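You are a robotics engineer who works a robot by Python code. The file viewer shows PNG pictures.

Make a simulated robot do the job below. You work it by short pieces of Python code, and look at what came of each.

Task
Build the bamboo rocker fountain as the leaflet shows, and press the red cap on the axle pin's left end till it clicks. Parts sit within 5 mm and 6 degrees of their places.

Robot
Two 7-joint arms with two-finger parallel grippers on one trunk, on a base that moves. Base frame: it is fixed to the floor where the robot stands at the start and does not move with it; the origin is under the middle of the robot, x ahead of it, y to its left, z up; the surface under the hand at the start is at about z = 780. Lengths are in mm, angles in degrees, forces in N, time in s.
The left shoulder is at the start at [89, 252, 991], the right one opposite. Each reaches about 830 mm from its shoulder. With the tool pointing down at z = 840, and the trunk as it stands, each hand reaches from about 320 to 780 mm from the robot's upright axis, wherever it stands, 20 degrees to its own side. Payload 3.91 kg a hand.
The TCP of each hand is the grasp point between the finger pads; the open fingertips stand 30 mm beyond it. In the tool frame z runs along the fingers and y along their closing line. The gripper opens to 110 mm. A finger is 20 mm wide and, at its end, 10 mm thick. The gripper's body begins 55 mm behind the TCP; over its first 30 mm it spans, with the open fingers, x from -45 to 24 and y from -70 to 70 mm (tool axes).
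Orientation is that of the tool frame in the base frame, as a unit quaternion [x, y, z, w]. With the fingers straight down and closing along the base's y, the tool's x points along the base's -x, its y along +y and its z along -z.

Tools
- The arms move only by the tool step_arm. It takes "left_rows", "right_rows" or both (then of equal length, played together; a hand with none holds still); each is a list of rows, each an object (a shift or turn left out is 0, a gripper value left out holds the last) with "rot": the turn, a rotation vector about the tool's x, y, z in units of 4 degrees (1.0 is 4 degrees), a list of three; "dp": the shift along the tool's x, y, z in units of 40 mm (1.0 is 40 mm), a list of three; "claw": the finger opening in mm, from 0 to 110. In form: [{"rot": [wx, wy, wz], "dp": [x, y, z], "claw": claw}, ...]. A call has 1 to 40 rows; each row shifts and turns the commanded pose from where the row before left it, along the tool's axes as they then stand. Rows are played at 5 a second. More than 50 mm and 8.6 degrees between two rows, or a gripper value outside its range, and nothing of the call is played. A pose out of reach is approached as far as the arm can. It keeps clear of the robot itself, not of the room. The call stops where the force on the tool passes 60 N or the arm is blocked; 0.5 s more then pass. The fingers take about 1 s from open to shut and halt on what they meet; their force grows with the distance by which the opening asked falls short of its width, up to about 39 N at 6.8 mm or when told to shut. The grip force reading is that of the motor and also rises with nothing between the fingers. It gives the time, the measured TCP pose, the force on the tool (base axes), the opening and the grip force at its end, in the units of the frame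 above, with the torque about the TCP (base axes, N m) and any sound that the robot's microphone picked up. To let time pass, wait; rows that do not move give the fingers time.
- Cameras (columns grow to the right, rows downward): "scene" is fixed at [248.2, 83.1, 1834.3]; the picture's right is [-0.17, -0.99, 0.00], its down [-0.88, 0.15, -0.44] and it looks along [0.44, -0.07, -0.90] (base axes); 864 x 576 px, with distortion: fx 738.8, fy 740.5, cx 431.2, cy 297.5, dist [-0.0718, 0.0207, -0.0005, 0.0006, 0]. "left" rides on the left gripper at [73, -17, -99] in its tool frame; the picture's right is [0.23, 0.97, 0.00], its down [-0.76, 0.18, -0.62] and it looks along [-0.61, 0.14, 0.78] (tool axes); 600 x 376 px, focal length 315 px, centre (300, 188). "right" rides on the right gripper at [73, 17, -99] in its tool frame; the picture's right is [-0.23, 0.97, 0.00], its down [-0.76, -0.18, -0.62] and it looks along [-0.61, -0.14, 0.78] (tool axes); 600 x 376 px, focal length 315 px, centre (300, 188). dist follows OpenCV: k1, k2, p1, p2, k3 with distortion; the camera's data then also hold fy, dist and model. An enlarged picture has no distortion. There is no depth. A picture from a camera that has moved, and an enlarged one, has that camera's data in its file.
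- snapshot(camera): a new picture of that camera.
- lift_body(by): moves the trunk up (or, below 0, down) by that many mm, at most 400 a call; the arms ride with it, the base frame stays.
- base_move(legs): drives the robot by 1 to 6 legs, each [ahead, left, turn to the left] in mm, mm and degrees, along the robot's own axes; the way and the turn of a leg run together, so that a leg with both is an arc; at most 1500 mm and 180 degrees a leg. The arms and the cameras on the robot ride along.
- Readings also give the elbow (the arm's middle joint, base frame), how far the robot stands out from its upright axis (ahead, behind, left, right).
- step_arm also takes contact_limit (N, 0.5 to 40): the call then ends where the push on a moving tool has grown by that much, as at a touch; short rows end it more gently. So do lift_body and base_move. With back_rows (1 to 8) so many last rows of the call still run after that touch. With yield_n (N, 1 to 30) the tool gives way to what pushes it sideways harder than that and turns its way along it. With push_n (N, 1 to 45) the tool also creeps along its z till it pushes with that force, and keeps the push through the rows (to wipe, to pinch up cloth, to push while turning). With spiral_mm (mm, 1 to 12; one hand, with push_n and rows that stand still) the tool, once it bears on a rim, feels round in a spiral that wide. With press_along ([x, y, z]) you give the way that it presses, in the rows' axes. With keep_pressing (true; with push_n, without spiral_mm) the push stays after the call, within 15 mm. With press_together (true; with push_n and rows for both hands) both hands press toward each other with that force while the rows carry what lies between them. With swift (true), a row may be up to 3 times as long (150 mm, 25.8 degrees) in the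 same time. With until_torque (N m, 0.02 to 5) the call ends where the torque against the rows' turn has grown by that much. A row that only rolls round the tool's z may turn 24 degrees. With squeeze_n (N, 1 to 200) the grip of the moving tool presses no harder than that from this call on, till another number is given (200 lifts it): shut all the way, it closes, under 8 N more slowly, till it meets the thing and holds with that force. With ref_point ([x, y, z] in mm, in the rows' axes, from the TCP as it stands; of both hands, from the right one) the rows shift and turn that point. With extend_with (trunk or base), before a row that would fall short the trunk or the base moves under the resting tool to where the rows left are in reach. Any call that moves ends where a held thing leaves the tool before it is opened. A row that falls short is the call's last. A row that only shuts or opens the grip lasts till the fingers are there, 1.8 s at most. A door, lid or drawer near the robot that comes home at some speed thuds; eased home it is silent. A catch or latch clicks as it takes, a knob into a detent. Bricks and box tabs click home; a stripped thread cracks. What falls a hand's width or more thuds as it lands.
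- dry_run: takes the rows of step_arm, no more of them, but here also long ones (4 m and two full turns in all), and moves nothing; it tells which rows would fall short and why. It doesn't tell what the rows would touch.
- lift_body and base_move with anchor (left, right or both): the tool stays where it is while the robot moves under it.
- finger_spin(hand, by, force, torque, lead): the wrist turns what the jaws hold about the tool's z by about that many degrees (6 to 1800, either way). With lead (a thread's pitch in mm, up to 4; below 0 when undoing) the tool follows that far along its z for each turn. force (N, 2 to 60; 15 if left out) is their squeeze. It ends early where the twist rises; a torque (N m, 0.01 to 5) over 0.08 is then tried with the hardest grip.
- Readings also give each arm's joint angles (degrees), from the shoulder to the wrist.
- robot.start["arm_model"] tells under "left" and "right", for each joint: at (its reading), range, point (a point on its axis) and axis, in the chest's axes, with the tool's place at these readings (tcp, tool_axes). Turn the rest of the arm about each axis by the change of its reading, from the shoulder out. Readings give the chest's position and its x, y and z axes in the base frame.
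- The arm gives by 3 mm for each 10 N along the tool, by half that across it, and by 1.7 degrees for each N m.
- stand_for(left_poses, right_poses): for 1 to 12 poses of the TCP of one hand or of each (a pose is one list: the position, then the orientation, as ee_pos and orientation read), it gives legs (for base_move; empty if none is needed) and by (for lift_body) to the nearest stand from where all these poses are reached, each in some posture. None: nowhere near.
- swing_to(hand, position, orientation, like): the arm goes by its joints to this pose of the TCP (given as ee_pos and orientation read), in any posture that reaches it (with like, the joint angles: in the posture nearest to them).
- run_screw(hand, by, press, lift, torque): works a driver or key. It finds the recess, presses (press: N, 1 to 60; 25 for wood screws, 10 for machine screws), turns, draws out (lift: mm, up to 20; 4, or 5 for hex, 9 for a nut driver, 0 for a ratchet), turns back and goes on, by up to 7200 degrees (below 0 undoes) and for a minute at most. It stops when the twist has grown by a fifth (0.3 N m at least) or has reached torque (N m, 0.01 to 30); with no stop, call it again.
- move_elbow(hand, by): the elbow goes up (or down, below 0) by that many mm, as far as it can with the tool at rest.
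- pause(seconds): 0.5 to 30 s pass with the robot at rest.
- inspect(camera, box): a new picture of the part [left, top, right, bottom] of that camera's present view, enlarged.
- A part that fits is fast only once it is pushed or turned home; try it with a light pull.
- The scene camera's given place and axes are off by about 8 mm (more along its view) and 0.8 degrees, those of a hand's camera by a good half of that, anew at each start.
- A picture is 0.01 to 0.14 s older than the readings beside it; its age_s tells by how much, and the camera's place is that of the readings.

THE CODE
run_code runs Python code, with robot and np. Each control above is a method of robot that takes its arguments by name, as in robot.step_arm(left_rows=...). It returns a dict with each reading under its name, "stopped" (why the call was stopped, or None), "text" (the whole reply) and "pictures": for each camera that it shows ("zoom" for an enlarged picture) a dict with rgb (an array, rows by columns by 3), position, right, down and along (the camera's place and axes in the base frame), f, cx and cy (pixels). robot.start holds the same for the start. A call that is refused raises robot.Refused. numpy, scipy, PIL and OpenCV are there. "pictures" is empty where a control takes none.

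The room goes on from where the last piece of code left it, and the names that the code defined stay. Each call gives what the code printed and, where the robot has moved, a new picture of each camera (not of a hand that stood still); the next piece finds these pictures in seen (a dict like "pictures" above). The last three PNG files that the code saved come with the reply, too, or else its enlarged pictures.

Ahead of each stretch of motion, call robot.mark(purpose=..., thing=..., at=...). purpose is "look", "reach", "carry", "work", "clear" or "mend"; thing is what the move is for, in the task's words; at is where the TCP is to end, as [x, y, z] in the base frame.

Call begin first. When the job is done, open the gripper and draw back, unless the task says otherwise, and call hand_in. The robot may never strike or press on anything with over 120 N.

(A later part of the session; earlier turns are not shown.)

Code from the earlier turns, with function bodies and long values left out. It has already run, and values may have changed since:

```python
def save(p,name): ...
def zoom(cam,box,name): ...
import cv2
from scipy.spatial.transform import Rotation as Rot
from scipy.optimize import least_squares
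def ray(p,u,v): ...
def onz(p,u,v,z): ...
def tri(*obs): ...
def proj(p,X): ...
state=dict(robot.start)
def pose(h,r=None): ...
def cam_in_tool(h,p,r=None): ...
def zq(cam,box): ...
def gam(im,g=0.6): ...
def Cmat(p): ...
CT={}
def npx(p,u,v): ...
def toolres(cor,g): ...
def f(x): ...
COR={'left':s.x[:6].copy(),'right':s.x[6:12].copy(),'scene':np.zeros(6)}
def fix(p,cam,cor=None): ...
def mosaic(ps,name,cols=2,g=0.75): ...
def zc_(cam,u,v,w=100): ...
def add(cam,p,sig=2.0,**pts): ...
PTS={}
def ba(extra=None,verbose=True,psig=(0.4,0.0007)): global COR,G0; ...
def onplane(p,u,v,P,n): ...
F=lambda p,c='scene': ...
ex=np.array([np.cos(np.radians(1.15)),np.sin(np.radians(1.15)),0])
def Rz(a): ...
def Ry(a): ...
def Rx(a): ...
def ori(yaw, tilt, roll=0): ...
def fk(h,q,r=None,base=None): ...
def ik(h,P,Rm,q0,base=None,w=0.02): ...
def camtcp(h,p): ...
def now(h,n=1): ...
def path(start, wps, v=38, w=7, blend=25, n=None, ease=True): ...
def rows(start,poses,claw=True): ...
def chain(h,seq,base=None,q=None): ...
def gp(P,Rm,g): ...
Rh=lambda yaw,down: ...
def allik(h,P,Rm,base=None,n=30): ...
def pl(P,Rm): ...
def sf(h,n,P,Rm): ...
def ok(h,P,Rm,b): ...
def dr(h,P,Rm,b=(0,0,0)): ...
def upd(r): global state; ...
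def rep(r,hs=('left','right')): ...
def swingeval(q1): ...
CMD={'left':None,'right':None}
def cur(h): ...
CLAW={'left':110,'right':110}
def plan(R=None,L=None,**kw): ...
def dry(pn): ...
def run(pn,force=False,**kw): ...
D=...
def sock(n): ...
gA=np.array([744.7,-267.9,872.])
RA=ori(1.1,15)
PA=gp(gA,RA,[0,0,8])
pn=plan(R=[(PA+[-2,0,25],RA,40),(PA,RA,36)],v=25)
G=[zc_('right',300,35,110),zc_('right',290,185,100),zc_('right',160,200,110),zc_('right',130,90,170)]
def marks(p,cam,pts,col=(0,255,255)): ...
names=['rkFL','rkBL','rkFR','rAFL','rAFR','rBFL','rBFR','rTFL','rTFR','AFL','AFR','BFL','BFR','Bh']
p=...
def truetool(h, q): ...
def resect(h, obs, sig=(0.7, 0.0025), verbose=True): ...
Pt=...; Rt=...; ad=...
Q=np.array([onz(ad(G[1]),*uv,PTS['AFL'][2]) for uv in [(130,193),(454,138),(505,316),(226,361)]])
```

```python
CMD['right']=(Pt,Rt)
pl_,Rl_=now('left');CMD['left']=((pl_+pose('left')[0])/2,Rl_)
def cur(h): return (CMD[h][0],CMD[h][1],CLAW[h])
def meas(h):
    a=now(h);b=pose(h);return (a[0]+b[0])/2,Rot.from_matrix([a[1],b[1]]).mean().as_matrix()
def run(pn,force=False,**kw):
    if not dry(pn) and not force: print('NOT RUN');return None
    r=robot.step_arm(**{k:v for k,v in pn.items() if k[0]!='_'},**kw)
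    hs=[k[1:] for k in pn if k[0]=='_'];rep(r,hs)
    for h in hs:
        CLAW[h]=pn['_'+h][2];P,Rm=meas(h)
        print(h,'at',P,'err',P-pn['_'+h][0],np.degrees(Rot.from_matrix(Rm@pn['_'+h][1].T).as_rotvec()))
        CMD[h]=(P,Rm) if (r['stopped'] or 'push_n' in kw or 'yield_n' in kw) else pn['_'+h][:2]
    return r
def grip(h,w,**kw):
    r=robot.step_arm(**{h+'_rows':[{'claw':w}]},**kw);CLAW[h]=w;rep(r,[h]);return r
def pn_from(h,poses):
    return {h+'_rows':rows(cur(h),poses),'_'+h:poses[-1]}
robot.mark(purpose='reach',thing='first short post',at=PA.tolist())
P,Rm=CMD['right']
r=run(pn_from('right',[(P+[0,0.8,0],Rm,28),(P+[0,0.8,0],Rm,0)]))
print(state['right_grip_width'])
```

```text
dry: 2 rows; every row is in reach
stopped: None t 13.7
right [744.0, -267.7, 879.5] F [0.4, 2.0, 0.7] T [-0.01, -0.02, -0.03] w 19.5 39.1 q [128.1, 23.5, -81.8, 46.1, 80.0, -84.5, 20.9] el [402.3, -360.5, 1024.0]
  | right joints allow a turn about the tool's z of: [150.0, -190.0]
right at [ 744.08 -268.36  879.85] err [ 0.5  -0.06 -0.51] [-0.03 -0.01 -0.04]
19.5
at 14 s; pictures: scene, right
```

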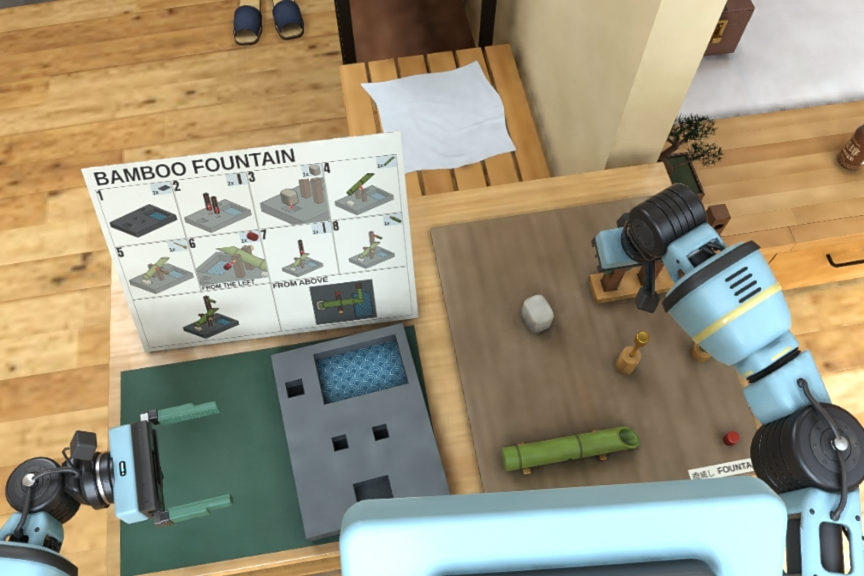

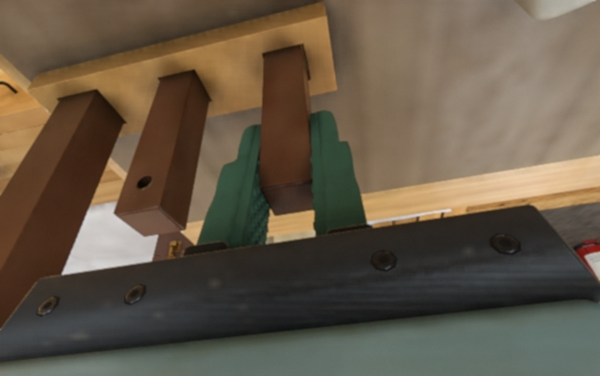

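```python
P,Rm=CMD['right'];P0A,R0A=P.copy(),Rm.copy()
axA=np.array([745.6,-268.0,889.3]);yawA=1.1
YAW=6.24
def carryA(s,dz):
    Q=Rz(YAW-yawA);c=sock(s)[0]
    return np.array([c[0],c[1],axA[2]+dz])+Q@(P0A-axA),Q@R0A
for s in ('sL','sR'):
    t=carryA(s,40);t2=carryA(s,0)
    pn=plan(R=[(P+[0,0,65],Rm),(t[0]+[0,0,25],t[1]),t,t2]);dry(pn)
    chain('right',[(s,*t2)])
```

```text
dry: 19 rows; right hand would fall short: row 15, 16 (row 15: the arm would meet the robot's body; short by 23.0 mm and 0.0 degrees; no clear posture reaches the last pose from here; it does with the base 71.0 mm ahead and 71.0 to the left; it does with the tool turned by [14.0, 2.0, 4.0] degrees about the base axes; with extend_with the robot looks for a place from which the rows are in reach)
right sL [130. -18. -84.  56.  77. -90.  66.] err 0.0 elbow [ 394. -123. 1031.]
dry: 17 rows; every row is in reach
right sR [129.  -7. -84.  69.  77. -91.  69.] err 0.0 elbow [ 413. -185. 1028.]
at 14 s; pictures: scene
```

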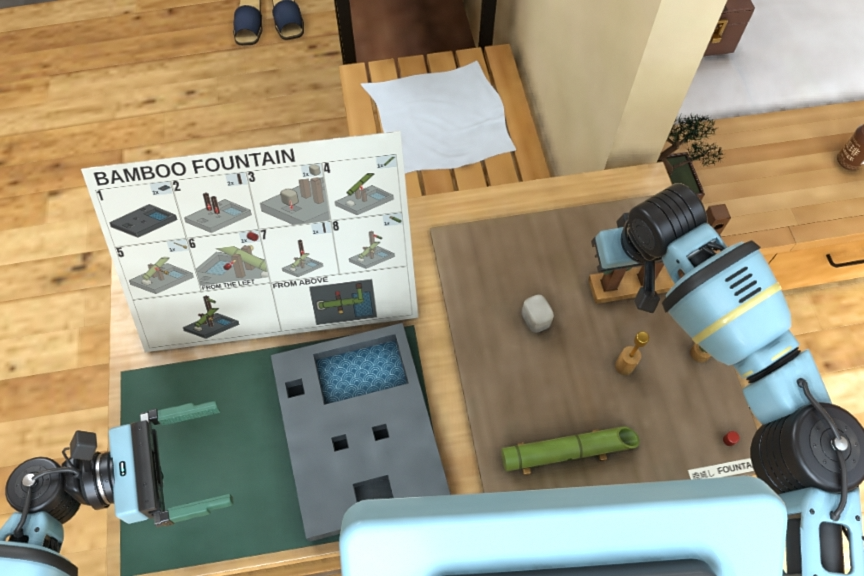

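```python
t=carryA('sR',33)
robot.mark(purpose='carry',thing='first short post',at=carryA('sR',0)[0].tolist())
pn=plan(R=[(P+[0,0,30],Rm),(P+[0,0,70],Rm),(t[0]+[0,0,30],t[1]),t],blend=18)
r=run(pn)
def look(cam,X,w=100):
    p=robot.snapshot(camera=cam)['pictures'][cam];u,v=proj(F(p,cam),X)[0];return zc_(cam,u,v,w)
cR=sock('sR')[0]
H=[look('right',cR+[0,0,6],100),look('left',cR+[0,0,8],100),look('right',cR+[0,0,105],110),look('left',cR+[0,0,50],200)]
mosaic(H,'z1.png');Hs=look('scene',cR+[0,0,10],144);save(Hs,'z2.png')
```

```text
dry: 17 rows; every row is in reach
stopped: None t 17.6
right [566.5, 112.1, 913.4] F [-0.3, -0.1, 0.1] T [-0.01, 0.01, -0.01] w 19.5 39.4 q [133.4, -7.7, -81.8, 66.7, 80.0, -94.0, 67.5] el [410.9, -180.8, 1046.9]
  | right joints allow a turn about the tool's z of: [110.0, -240.0]
right at [564.76 111.82 913.32] err [ 1.25  1.99 -0.05] [-0.1  -0.33 -0.45]
at 18 s; pictures: scene, right, z1.png, z2.png
```

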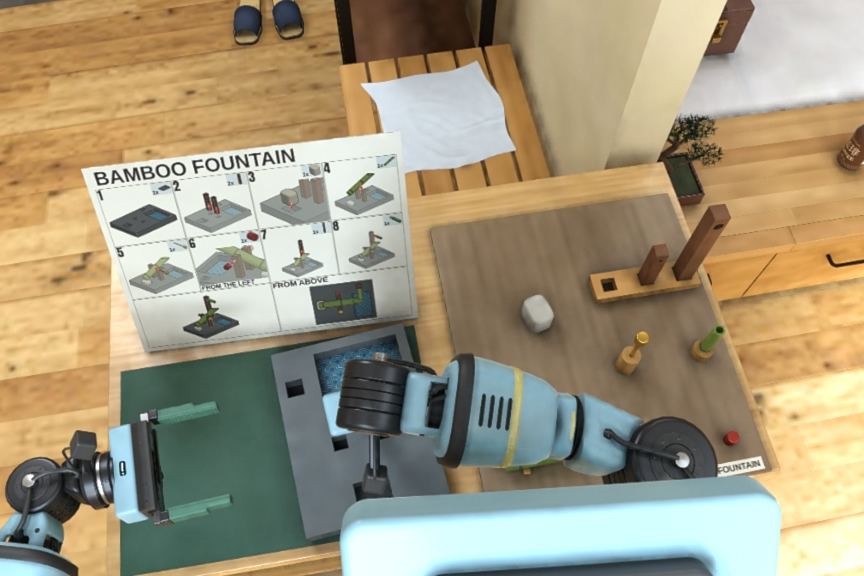

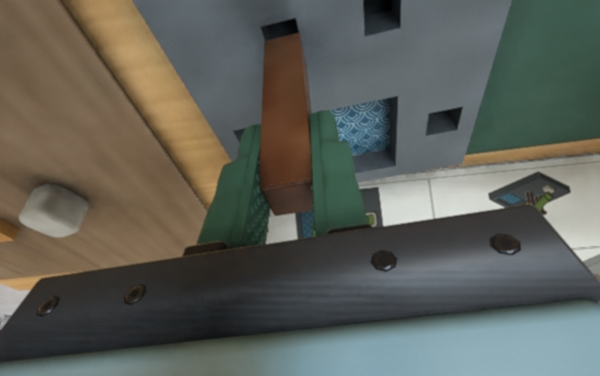

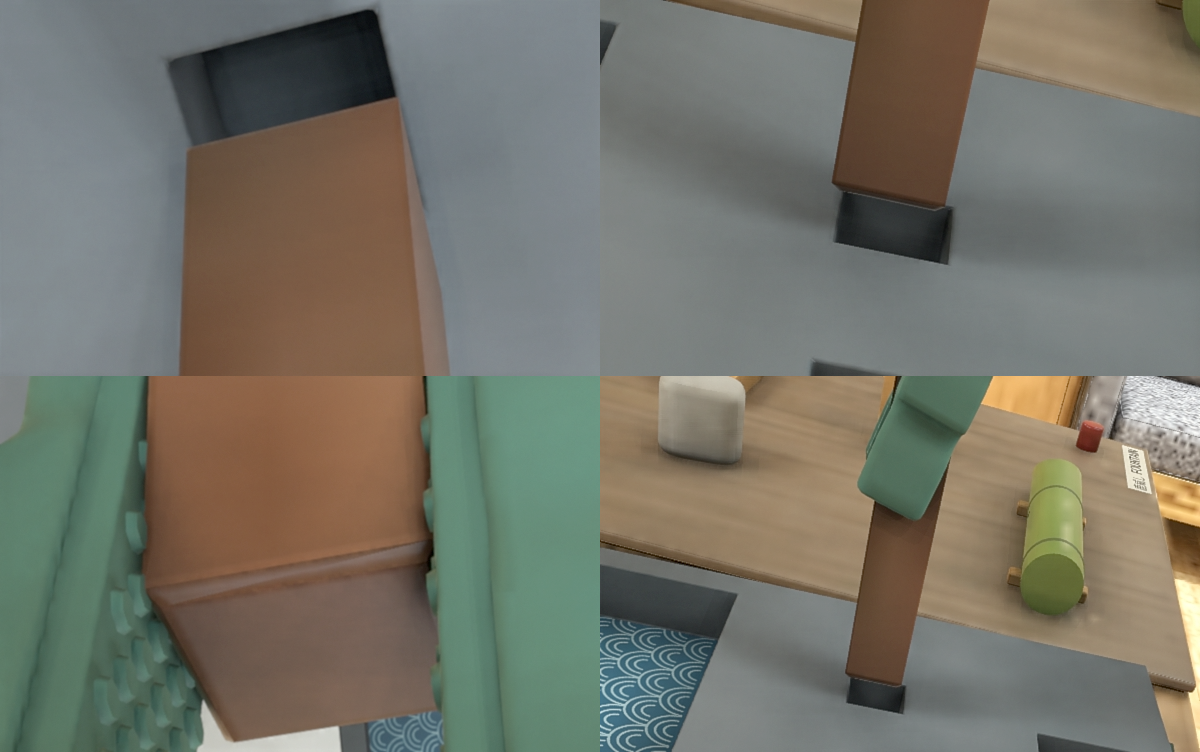

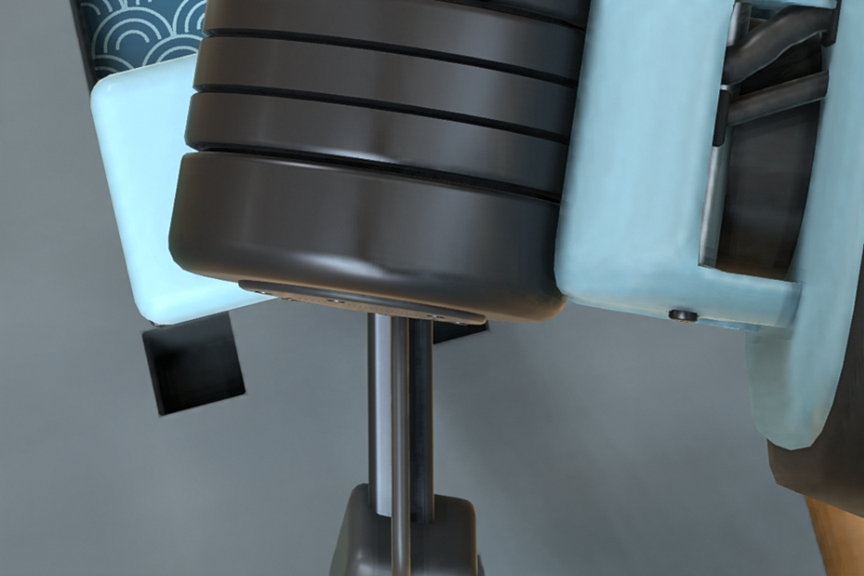

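```python
H2=[look('right',sock('sL')[0],100),look('right',sock('sT')[0],100)]
mosaic([marks(p,'right',[n for n in PTS if n[:2] in('sL','sT')]) for p in H2],'z1.png',g=1)
for p in H2: print({n:np.round(proj(F(p,'right'),PTS[n])[0]).tolist() for n in PTS if n[:2] in('sL','sT')})
def fitpost(corners,edges,X0,yaw0,hw=10.0,L0=101):
    # corners: (cam picture,(u,v),(sx,sy,top)); edges: (cam picture,(u,v),(sx,sy))
    def frame(x): return x[:3],Rot.from_rotvec(x[3:6]).as_matrix()@Rz(yaw0)
    def f(x):
        t,Rm=frame(x);r=[]
        for q,uv,s in corners: r+=list((proj(q,t+Rm@[s[0]*hw,s[1]*hw,s[2]*x[6]])[0]-uv)/2)
        for q,uv,s in edges:
            a,b=proj(q,np.array([t+Rm@[s[0]*hw,s[1]*hw,z] for z in (0,60)]));d=(b-a)/np.linalg.norm(b-a);e=np.array(uv)-a
            r.append((d[0]*e[1]-d[1]*e[0])/2)
        return np.r_[r,(x[:3]-X0)/8,x[3:6]/0.03,(x[6]-L0)/5]
    s=least_squares(f,np.r_[X0,0,0,0,L0],x_scale='jac');sd=np.sqrt(np.diag(np.linalg.inv(s.jac.T@s.jac)))
    print('foot',s.x[:3],'rot',np.degrees(s.x[3:6]),'L',round(s.x[6],1),'sd',sd[:3],np.degrees(sd[3:6]),'\nres',np.round(s.fun[:-7]*2,1))
    return frame(s.x)
```

```text
{'sLfr': [195.0, 236.0], 'sLnr': [183.0, 24.0], 'sLnl': [411.0, -36.0], 'sLfl': [405.0, 187.0], 'sTnr': [575.0, 689.0], 'sTnl': [777.0, 649.0], 'sTfl': [745.0, 787.0], 'sTfr': [556.0, 823.0]}
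{'sLfr': [-172.0, -318.0], 'sLnr': [-184.0, -532.0], 'sLnl': [45.0, -592.0], 'sLfl': [39.0, -368.0], 'sTnr': [211.0, 137.0], 'sTnl': [414.0, 96.0], 'sTfl': [382.0, 235.0], 'sTfr': [191.0, 271.0]}
at 18 s; pictures: z1.png
```

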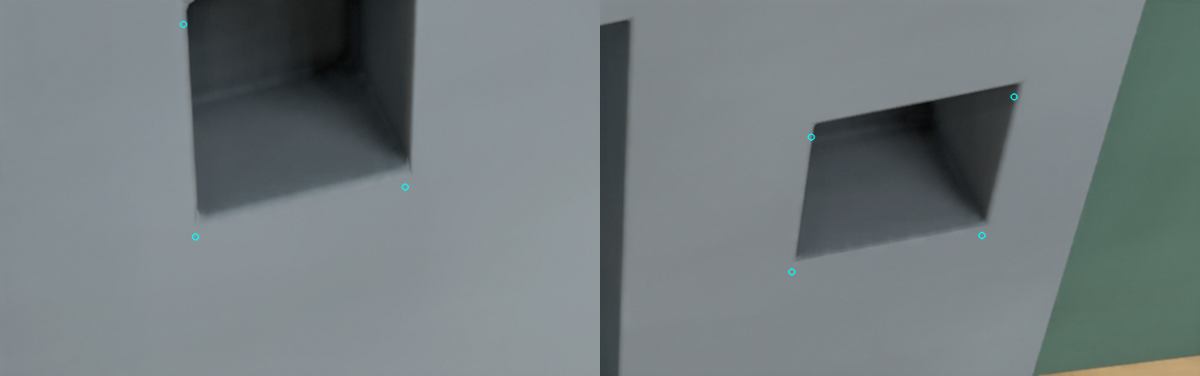

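```python
add('right',H[0],2.5,sRnr=(166,61),sRnl=(377,8));add('right',H2[0],2.5,sLfr=(198,217),sLfl=(411,168));add('right',H2[1],2.5,sTnr=(214,123),sTnl=(422,82),sTfl=(388,222),sTfr=(195,260))
sd=ba(verbose=2,psig=(0.7,0.0025))
adR,(Pt,Rt)=resect('right',[(H[0],(166,61),'sRnr'),(H[0],(377,8),'sRnl'),(H2[0],(198,217),'sLfr'),(H2[0],(411,168),'sLfl'),(H2[1],(214,123),'sTnr'),(H2[1],(388,222),'sTfl')])
adL,_=resect('left',[(H[1],(348,265),'sRnl'),(H[1],(235,242),'sRfl'),(D[0],(356,335),'sLnl'),(D[0],(222,310),'sLfl'),(D[1],(421,297),'stnl'),(D[2],(220,309),'sTnl')])
cR=sock('sR')[0];print(cR,Pt,CMD['right'][0])
tA,RAp=fitpost([(adR(H[0]),(398,97),(-1,1,0)),(adR(H[0]),(187,151),(-1,-1,0)),(adL(H[1]),(346,204),(-1,1,0)),(adL(H[1]),(233,182),(1,1,0)),(adR(H[2]),(145,214),(-1,-1,1))],
 [(adR(H[0]),(179,370),(-1,-1)),(adR(H[2]),(150,10),(-1,-1)),(adL(H[1]),(388,2),(-1,1)),(adL(H[1]),(260,2),(1,1)),(adL(H[3]),(336,135),(-1,1)),(adL(H[3]),(274,128),(1,1))],cR+[0,0,9],YAW)
print(tA-cR)
```

```text
left [ 2.91 -3.3  17.86] [-0.09 -0.02  0.26] sd [0.17 0.42 0.65] [0.12 0.08 0.06]
right [3.68 1.46 0.61] [-0.32 -0.03 -0.37] sd [0.25 0.44 0.71] [0.13 0.09 0.05]
scene [-6.37 -2.33 25.75] [ 0.37 -0.31 -0.75] sd [3.2  3.44 1.59] [0.19 0.17 0.07]
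g [  9.62  55.22  29.53  23.24  24.87  45.26 -63.53] rms 0.2748172424135043
left [ 410.   68. 1226.] [-0.28 -0.17 -0.04] [ 0.08 -0.06 -0.02]
left [543. 430. 992.] [ 0.21  0.46 -0.34] [-0.06 -0.05 -0.07]
right [ 415. -308. 1193.] [0.06 0.08 0.5 ] [-0.06 -0.02  0.02]
right [ 426. -405. 1036.] [ 0.19 -0.11 -0.06] [0.03 0.04 0.01]
right [465. 119. 990.] [-0.03  0.6   0.52] [-0.12 -0.03  0.01]
right [ 466. -305.  996.] [-0.17  0.03 -0.23] [ 0.01 -0.04  0.02]
right [ 634. -252. 1023.] [-0.1   0.77 -0.26] [-0.01 -0.03 -0.07]
right [ 648. -254.  958.] [-0.14 -0.66 -0.31] [0.05 0.02 0.03]
resect [-0.05  0.6   0.49] [-0.12 -0.02  0.01] res px [ 0.6  0.6 -0.3 -0.7  0.2  0.7 -0.7 -0.2  0.8  0.1 -0.6  0.1]
resect [-0.06  0.38 -0.14] [-0.08 -0.01 -0.06] res px [ 0.6  0.1 -1.   0.5 -0.2 -0.2  0.4  0.4  0.5 -0.5 -0.3  0.3]
[565.18 110.37 810.25] [563.91 111.31 913.63] [563.51 109.83 913.37]
foot [567.29 111.65 822.25] rot [0.22 0.48 0.11] L 99.7 sd [0.16 0.15 0.25] [0.14 0.36 0.61] 
res [-0.1  1.  -0.6 -0.2  1.   1.  -0.3  0.3 -0.7 -0.   0.5  0.8 -0.1 -0.8 -1.6  2.1]
[ 2.1   1.28 12.  ]
at 18 s; pictures: none, as the robot has not moved
```

```python
from scipy.ndimage import map_coordinates,gaussian_filter,gaussian_filter1d
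def snapedge(q,A3,B3,n=12,rng_=7,minc=3):
    # edge points near the projected segment
    im=gaussian_filter(q['rgb'].astype(float),(1.2,1.2,0));Hh,Ww=im.shape[:2]
    pts=proj(q,np.linspace(A3,B3,n));d=pts[-1]-pts[0];d/=np.linalg.norm(d);nr=np.array([-d[1],d[0]]);out=[]
    s=np.arange(-rng_,rng_+.01,0.25)
    for c in pts:
        if not(8<c[0]<Ww-8 and 8<c[1]<Hh-8): continue
        prof=np.mean([[map_coordinates(im[...,k],[c[1]+s*nr[1]+a*d[1],c[0]+s*nr[0]+a*d[0]],order=1,mode='nearest') for k in range(3)] for a in (-3,0,3)],0)
        g=np.linalg.norm(np.gradient(gaussian_filter1d(prof,2,axis=1),0.25,axis=1),axis=0);i=g.argmax()
        if 1<i<len(s)-2 and g[i]>minc: out.append(tuple(c+s[i]*nr))
    return out
def postedges(t,Rm,spec,hw=10):
    E_=[]
    for q,s,z0,z1 in spec:
        E_+=[(q,uv,s) for uv in snapedge(q,t+Rm@[s[0]*hw,s[1]*hw,z0],t+Rm@[s[0]*hw,s[1]*hw,z1],n=7)]
    return E_
E_=postedges(tA,RAp,[(adR(H[0]),(-1,-1),3,22),(adR(H[2]),(-1,-1),86,97),(adL(H[1]),(-1,1),3,35),(adL(H[1]),(1,1),3,35),(adL(H[3]),(-1,1),25,58),(adL(H[3]),(1,1),25,58)])
tA,RAp=fitpost([(adR(H[0]),(398,97),(-1,1,0)),(adR(H[0]),(187,151),(-1,-1,0)),(adL(H[1]),(346,204),(-1,1,0)),(adL(H[1]),(233,182),(1,1,0)),(adR(H[2]),(145,214),(-1,-1,1))],E_,cR+[0,0,12],YAW)
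print(tA-cR)
```

```text
foot [567.44 111.58 822.11] rot [ 0.25  0.11 -0.1 ] L 100.3 sd [0.13 0.09 0.22] [0.09 0.27 0.56] 
res [-0.3  1.9 -0.7 -0.1 -0.2  1.6 -1.3  0.1 -3.7 -0.1  0.1  0.  -0.  -0.1  0.1  0.2  0.2  0.3  0.   0.2  0.1  0.3  3.2 -0.1 -1.3 -1.  -0.9 -0.6 -0.4 -0.3 -0.
 -0.6 -0.3  0.   0.1  0.4  0.7 -0.7 -0.5 -0.4 -0.3 -0.1 -0.   0.1 -0.2 -0.1  0.1  0.2  0.3  0.5  0.8]
[ 2.26  1.22 11.86]
at 18 s; pictures: none, as the robot has not moved
```

```python
def about(h,piv_world,true_tcp,rotvec_deg,shift):
    P,Rm=CMD[h];Q=Rot.from_rotvec(np.radians(rotvec_deg)).as_matrix();l=true_tcp-piv_world
    return P+Q@l-l+np.array(shift,float),Q@Rm
P1,R1=about('right',tA,Pt,[-0.25,-0.05,0],[-2.2,-1.25,0])
ps=[(P1+[0,0,-z],R1,0) for z in (3,6,9,12,16,20,24,28,31,34,37)]
robot.mark(purpose='carry',thing='first short post',at=(P1+[0,0,-34]).tolist())
z0=meas('right')[0][2]
r=run(pn_from('right',ps),contact_limit=10)
print('went down',z0-meas('right')[0][2])
H=[look('right',cR+[0,0,6],100),look('left',cR+[0,0,8],100)];mosaic(H,'z1.png')
```

```text
dry: 11 rows; every row is in reach
stopped: stopped in row 11 (right hand): the force on the tool changed by as much as was asked; the commanded pose now lies on the row's line, as far along as the tool got t 20.5
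right [562.7, 110.5, 882.2] F [1.1, 0.1, 1.2] T [0.02, -0.02, -0.01] w 19.5 38.9 q [130.2, -6.8, -83.1, 69.4, 77.5, -92.2, 69.2] el [416.5, -183.3, 1027.2]
  | right joints allow a turn about the tool's z of: [110.0, -240.0]
  | stopped in row 11 (right hand): the force on the tool changed by as much as was asked; the commanded pose now lies on the row's line, as far along as the tool got
right at [562.86 109.43 881.47] err [1.64 0.45 5.1 ] [ 0.13 -0.3  -0.48]
went down 31.84932836570954
at 20 s; pictures: scene, right, z1.png
```

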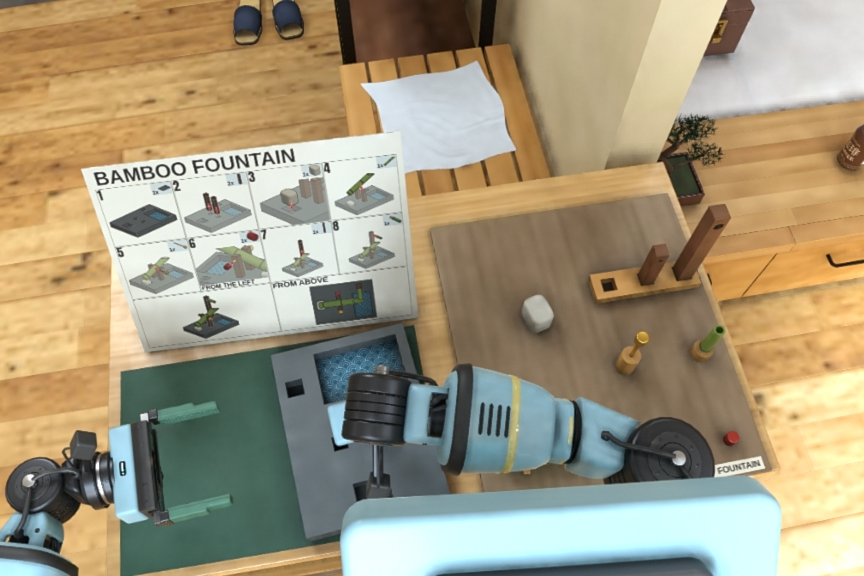

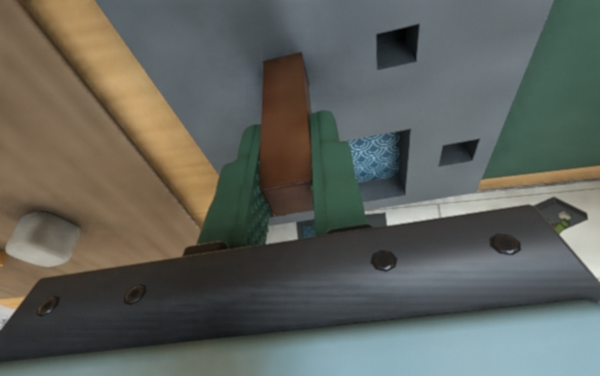

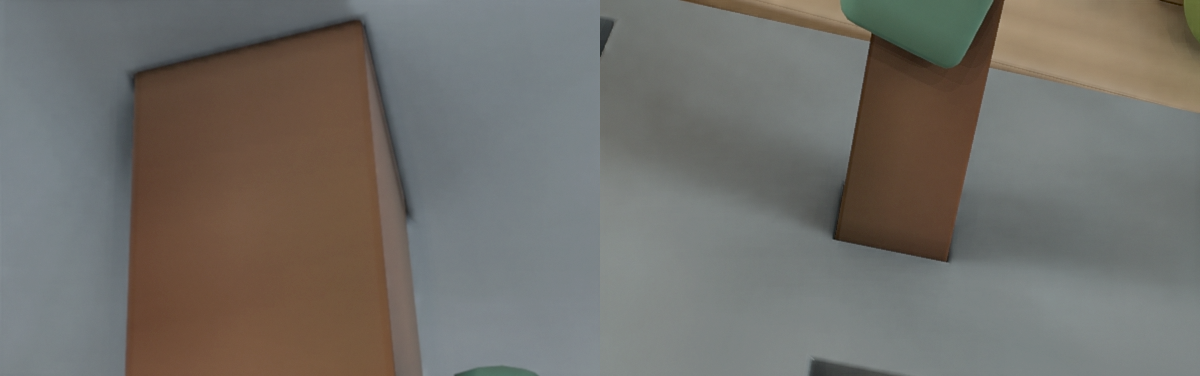

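```python
def press(h,dirw,N,nrows=5,**kw):
    Rm=CMD[h][1];a=(Rm.T@np.array(dirw,float)).tolist();p0=meas(h)[0]
    r=robot.step_arm(**{h+'_rows':[{} for _ in range(nrows)]},push_n=N,press_along=a,**kw);rep(r,[h])
    CMD[h]=meas(h);print('moved',CMD[h][0]-p0,'at',CMD[h][0]);return r
Ht0=zc_('right',290,185,110)
robot.mark(purpose='work',thing='first short post',at=CMD['right'][0].tolist())
r=press('right',[0,0,-1],20,6)
H=[Ht0,zc_('right',290,185,110),look('left',cR+[0,0,30],130),look('right',cR+[0,0,6],100)];mosaic(H,'z1.png')
```

```text
stopped: None t 21.8
right [562.3, 110.8, 882.0] F [1.9, -0.8, 20.1] T [-0.03, -0.04, 0.05] w 19.5 39.1 q [130.0, -6.9, -83.1, 69.4, 77.1, -92.3, 69.2] el [416.5, -184.3, 1026.2]
  | right joints allow a turn about the tool's z of: [110.0, -240.0]
moved [-0.66  1.17  0.35] at [562.2  110.6  881.81]
at 22 s; pictures: scene, z1.png
```

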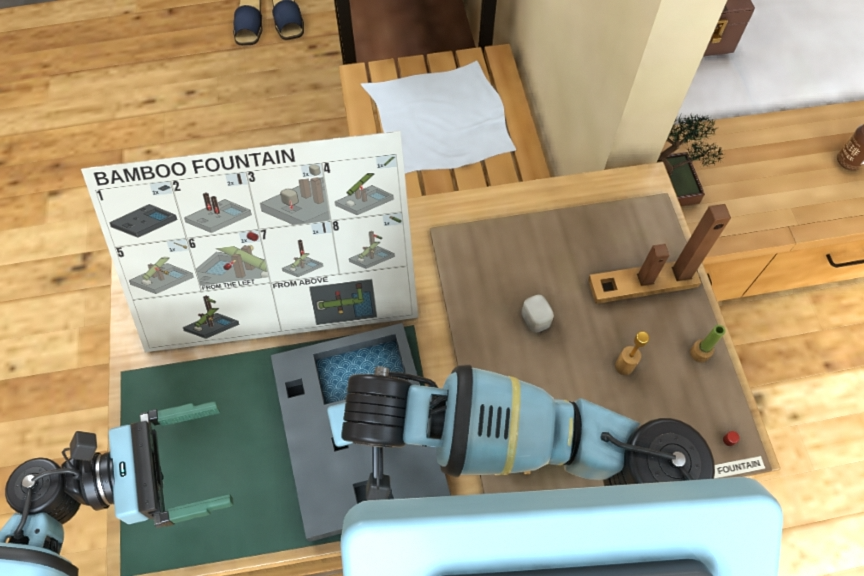

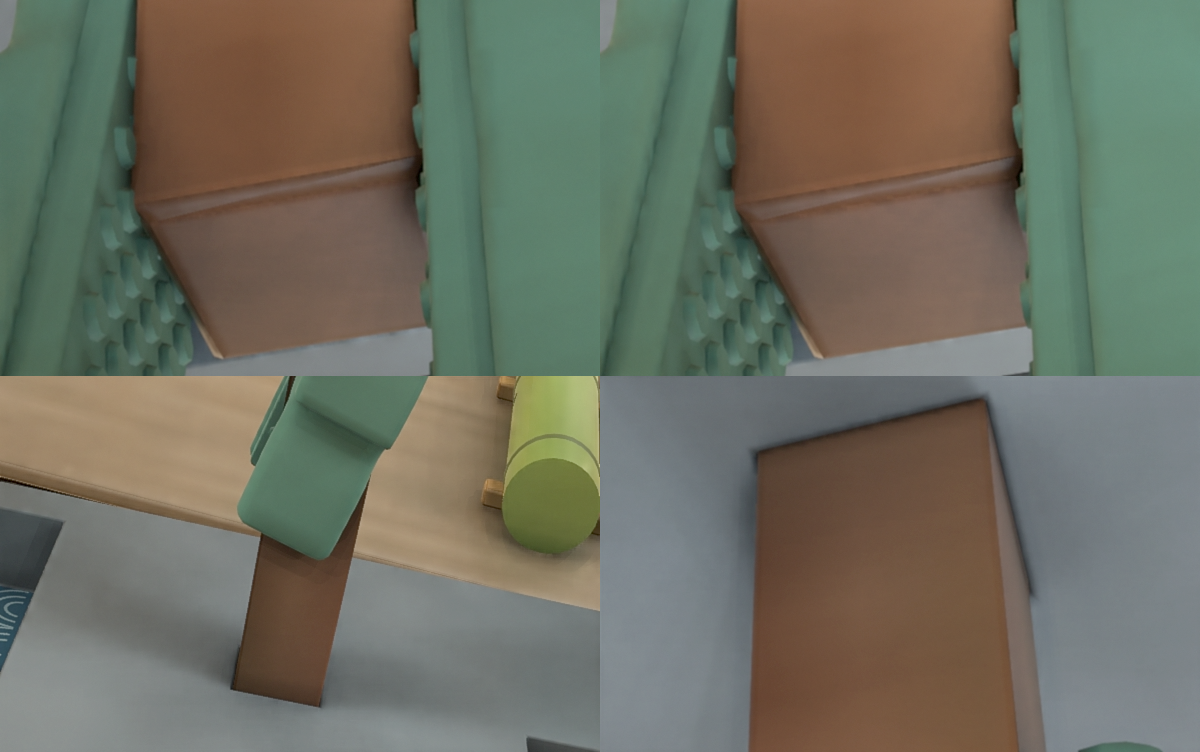

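```python
e1=np.array([np.cos(np.radians(YAW)),np.sin(np.radians(YAW)),0]);e2=np.array([-e1[1],e1[0],0]);ez=np.array([0,0,1.])
print('sL floor',onplane(adR(H2[0]),193,104,PTS['sLfr'],e1),onplane(adR(H2[0]),357,66,PTS['sLfr'],e1),PTS['sLfr'])
print('sT floor',onplane(adR(H2[1]),333,123,PTS['sTfl'],e1),PTS['sTfl'])
J=[look('right',sock('sL')[0],100),look('right',sock('sT')[0],100)]
mosaic([marks(p,'right',[n for n in PTS if n[:2] in('sL','sT')]) for p in J],'z1.png',g=0.7)
print('foot bottom now about',tA[2]-1.5-31.8)
```

```text
sL floor [569.81 161.97 788.6 ] [567.97 178.84 789.2 ] [570.16 158.79 810.23]
sT floor [658.8  237.16 790.07] [658.73 237.76 810.24]
foot bottom now about 788.8130797082855
at 22 s; pictures: z1.png
```

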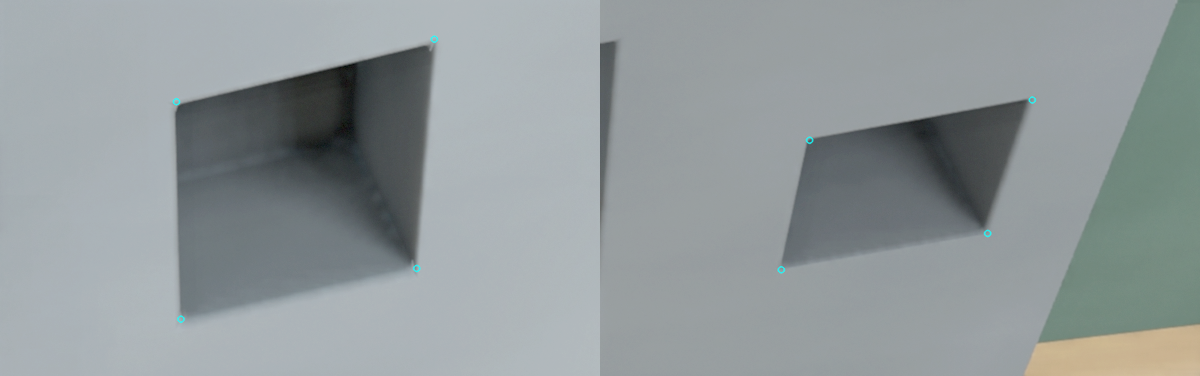

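```python
axB=(PTS['BFL']+PTS['BFR'])/2+ex*10.2;print(axB,PTS['AFL'],PTS['Bh'])
RB=ori(1.1,35);gB=np.array([axB[0],axB[1],872.]);PB=gp(gB,RB,[0,0,10])
P,Rm=CMD['right']
robot.mark(purpose='clear',thing='first short post',at=(P+[0,0,60]).tolist())
r=grip('right',38)
CMD['right']=meas('right');P,Rm=CMD['right']
preB=PB-RB[:,2]*45+[0,0,20]
robot.mark(purpose='reach',thing='second short post',at=PB.tolist())
pn=plan(R=[(P+[0,0,45],Rm),(P+[8,-30,85],Rm),(preB+[-10,50,35],ori(1.5,32)),(preB,RB)],blend=20)
r=run(pn)
K=[look('right',PTS['Bh']+[0,0,4],110),look('right',PTS['rBFL']+[0,-10,0],110),look('left',cR+[0,0,45],200),look('right',PTS['rAFL']+[10,-10,0],110)]
mosaic([marks(p,c,names) for p,c in zip(K,['right','right','left','right'])],'z1.png',g=1)
```

```text
[ 747.25 -327.93  889.21] [ 735.9  -258.58  889.22] [ 737.59 -328.62  875.57]
stopped: None t 23.2
right [562.7, 110.7, 882.2] F [-0.3, -0.6, -0.3] T [-0.02, 0.02, -0.02] w 37.8 0.1 q [130.0, -6.8, -82.9, 69.4, 77.2, -92.5, 69.1] el [416.5, -184.3, 1026.2]
  | right joints allow a turn about the tool's z of: [110.0, -240.0]
dry: 17 rows; every row is in reach
stopped: None t 27.0
right [716.8, -326.5, 927.5] F [0.2, 0.1, -0.1] T [0.04, -0.04, 0.0] w 37.8 0.0 q [128.4, 45.2, -77.6, 78.5, 70.5, -74.8, 31.9] el [343.9, -466.7, 1006.9]
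  | right joints allow a turn about the tool's z of: [140.0, -200.0]
right at [ 716.58 -327.37  926.94] err [  0.88   1.17 -10.11] [-0.36  0.62  0.4 ]
at 27 s; pictures: scene, right, z1.png
```

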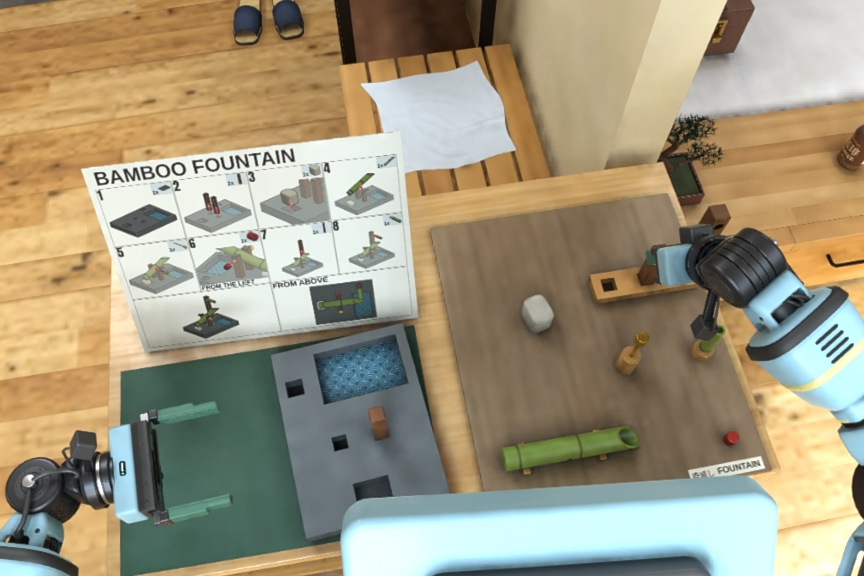

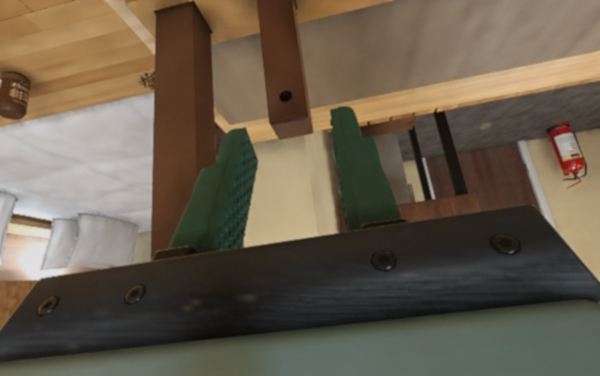

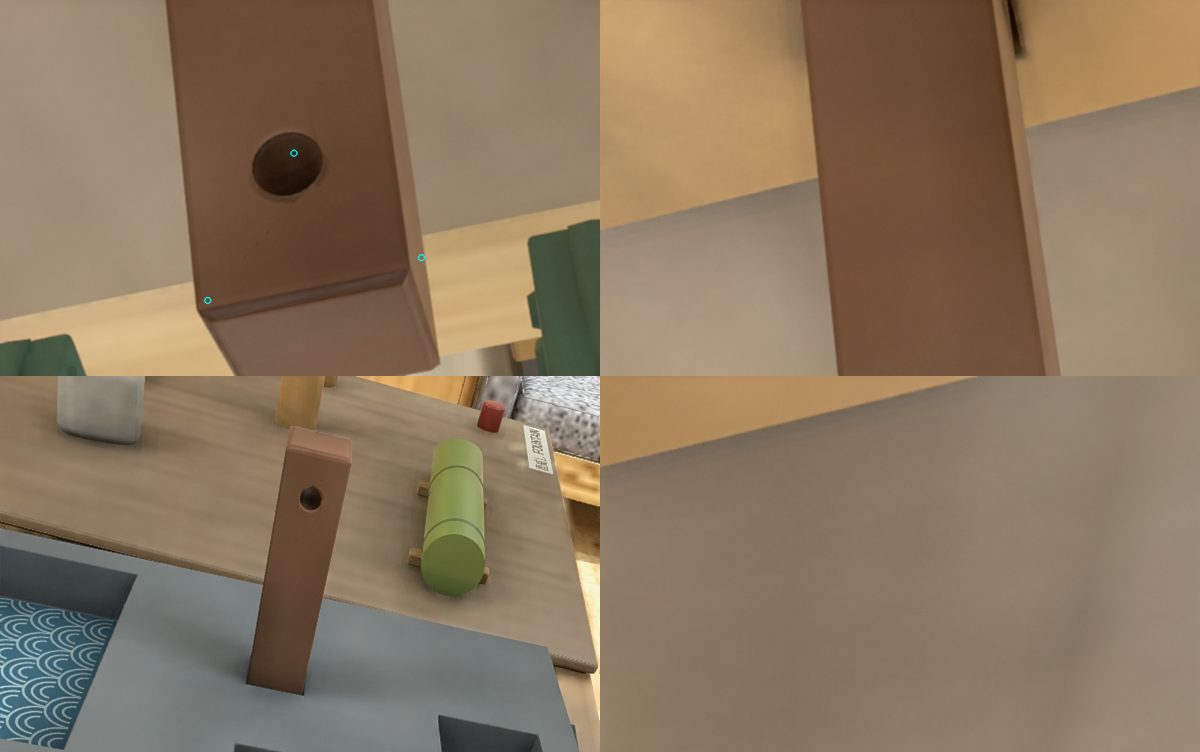

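```python
adR,(Pt,Rt)=resect('right',[(K[0],(287,164),'Bh'),(K[0],(198,310),'BFR'),(K[0],(410,268),'BFL')])
print(Pt,np.degrees(Rot.from_matrix(Rt@RB.T).as_rotvec()))
Q=np.array([onz(adR(K[0]),*uv,PTS['BFL'][2]) for uv in [(198,310),(410,268),(440,364)]]);print(Q)
CMD['right']=(Pt,Rt)
axB=np.r_[((Q[0]+Q[1])/2+ex*10)[:2],889.2];PB=gp([axB[0],axB[1],872],RB,[0,0,10])
robot.mark(purpose='reach',thing='second short post',at=PB.tolist())
r=run(plan(R=[(PB,RB,34)],v=22),contact_limit=None) if False else run(plan(R=[(PB,RB,34)],v=22))
K2=[look('right',PTS['Bh']+[0,0,4],120),look('right',PTS['rBFL']+[0,-10,0],120)]
mosaic([marks(p,'right',names) for p in K2],'z1.png',g=1)
for p in K2: print({n:np.round(proj(F(p,'right'),PTS[n])[0]).tolist() for n in names if np.all(np.abs(proj(F(p,'right'),PTS[n])[0]-[300,188])<[300,188])})
```

```text
resect [ 0.64 -0.64 -0.32] [ 0.09  0.06 -0.01] res px [-2.1 -0.7  0.7  0.3  1.8 -0.1]
[ 715.95 -327.31  925.79] [-0.46  0.65  0.49]
[[ 737.2  -338.06  889.22]
 [ 736.75 -318.41  889.22]
 [ 756.26 -318.    889.22]]
dry: 5 rows; every row is in reach
stopped: None t 28.4
right [743.7, -327.7, 881.1] F [-0.4, 0.4, -1.1] T [-0.01, 0.01, 0.01] w 34.5 0.1 q [123.7, 42.4, -77.7, 72.7, 67.9, -68.7, 31.1] el [351.9, -456.2, 988.6]
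  | right joints allow a turn about the tool's z of: [200.0, -200.0]
right at [ 742.57 -328.24  881.37] err [ 1.34 -0.1   1.18] [ 0.42 -0.26 -0.57]
{'BFL': [450.0, 282.0], 'BFR': [194.0, 330.0], 'Bh': [293.0, 141.0]}
{'rBFR': [172.0, 57.0]}
at 28 s; pictures: scene, right, z1.png
```

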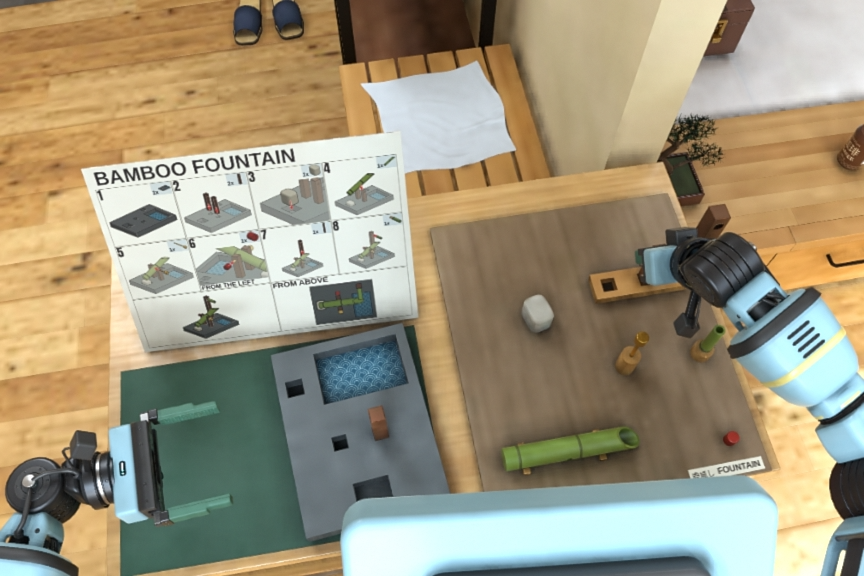

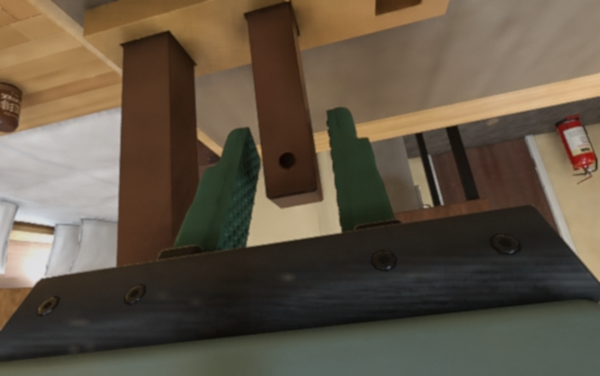

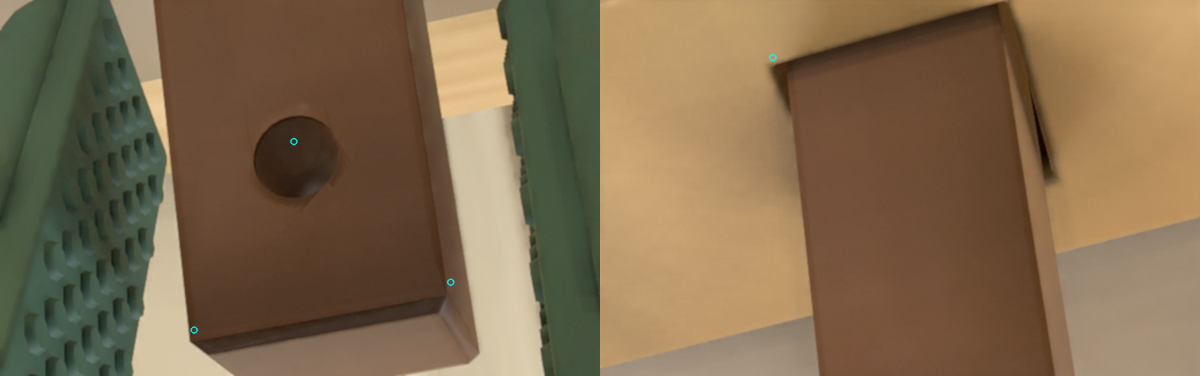

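```python
adR,(Pt,Rt)=resect('right',[(K2[0],(296,157),'Bh'),(K2[0],(190,342),'BFR'),(K2[0],(447,296),'BFL'),(K2[1],(167,66),'rBFR')])
print('post in tool',Rt.T@(axB-[0,0,17]-Pt))
r=grip('right',0)
assert 18.5<state['right_grip_width']<21
P0B,R0B=Pt.copy(),Rt.copy()
def carryB(xy,dz,yaw):
    Q=Rz(yaw);return np.array([xy[0],xy[1],axB[2]+dz])+Q@(P0B-axB),Q@R0B
cL=sock('sL')[0];dy=YAW+90-1.1
P,Rm=CMD['right']
t=carryB(cL,32,dy)
robot.mark(purpose='carry',thing='second short post',at=carryB(cL,1,dy)[0].tolist())
pn=plan(R=[(P+[0,0,32],Rm),carryB([728,-305],85,2),carryB([610,40],135,70),carryB(cL+[4,-6,0],122,dy),t],blend=18)
dry(pn);chain('right',[('sL',*carryB(cL,0,dy))])
pn2=plan(R=[(P+[0,0,32],Rm),carryB([728,-305],85,2),carryB([610,40],135,70),carryB(cL+[4,-6,0],122,dy),t,carryB(cL,-6,dy)],blend=18)
if dry(pn2):
    r=run(pn)
    H=[look('right',cL+[0,0,6],110),look('left',cL+[0,0,8],100),look('right',cL+[0,0,100],120),look('left',cL+[0,0,50],200)]
    mosaic(H,'z1.png');Hs=look('scene',cL+[0,0,10],144);save(Hs,'z2.png')
```

```text
resect [ 0.04 -1.    0.36] [0.02 0.05 0.06] res px [-4.8 -2.8  1.3  1.7  1.7 -0.2  2.   0.8]
post in tool [0.39 0.36 9.96]
stopped: None t 29.0
right [743.7, -327.8, 881.1] F [0.0, 0.2, -0.1] T [-0.06, 0.03, 0.0] w 19.8 38.9 q [123.7, 42.4, -77.7, 72.7, 67.8, -68.7, 31.1] el [351.9, -456.2, 988.6]
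  | right joints allow a turn about the tool's z of: [200.0, -200.0]
dry: 21 rows; every row is in reach
right sL [121.  -3. -73.  64.  96. -73. -31.] err 0.0 elbow [ 419. -207.  973.]
dry: 22 rows; every row is in reach
dry: 21 rows; every row is in reach
stopped: None t 33.7
right [566.3, 165.6, 916.9] F [-0.7, 0.0, -2.1] T [0.01, 0.02, -0.02] w 19.6 38.8 q [124.0, -4.1, -70.8, 61.9, 96.9, -75.1, -31.1] el [419.3, -199.1, 993.0]
  | right joints allow a turn about the tool's z of: [200.0, -140.0]
right at [565.31 165.06 916.62] err [5.51 2.5  4.07] [ 0.56 -0.56 -0.4 ]
at 34 s; pictures: scene, right, z1.png, z2.png
```

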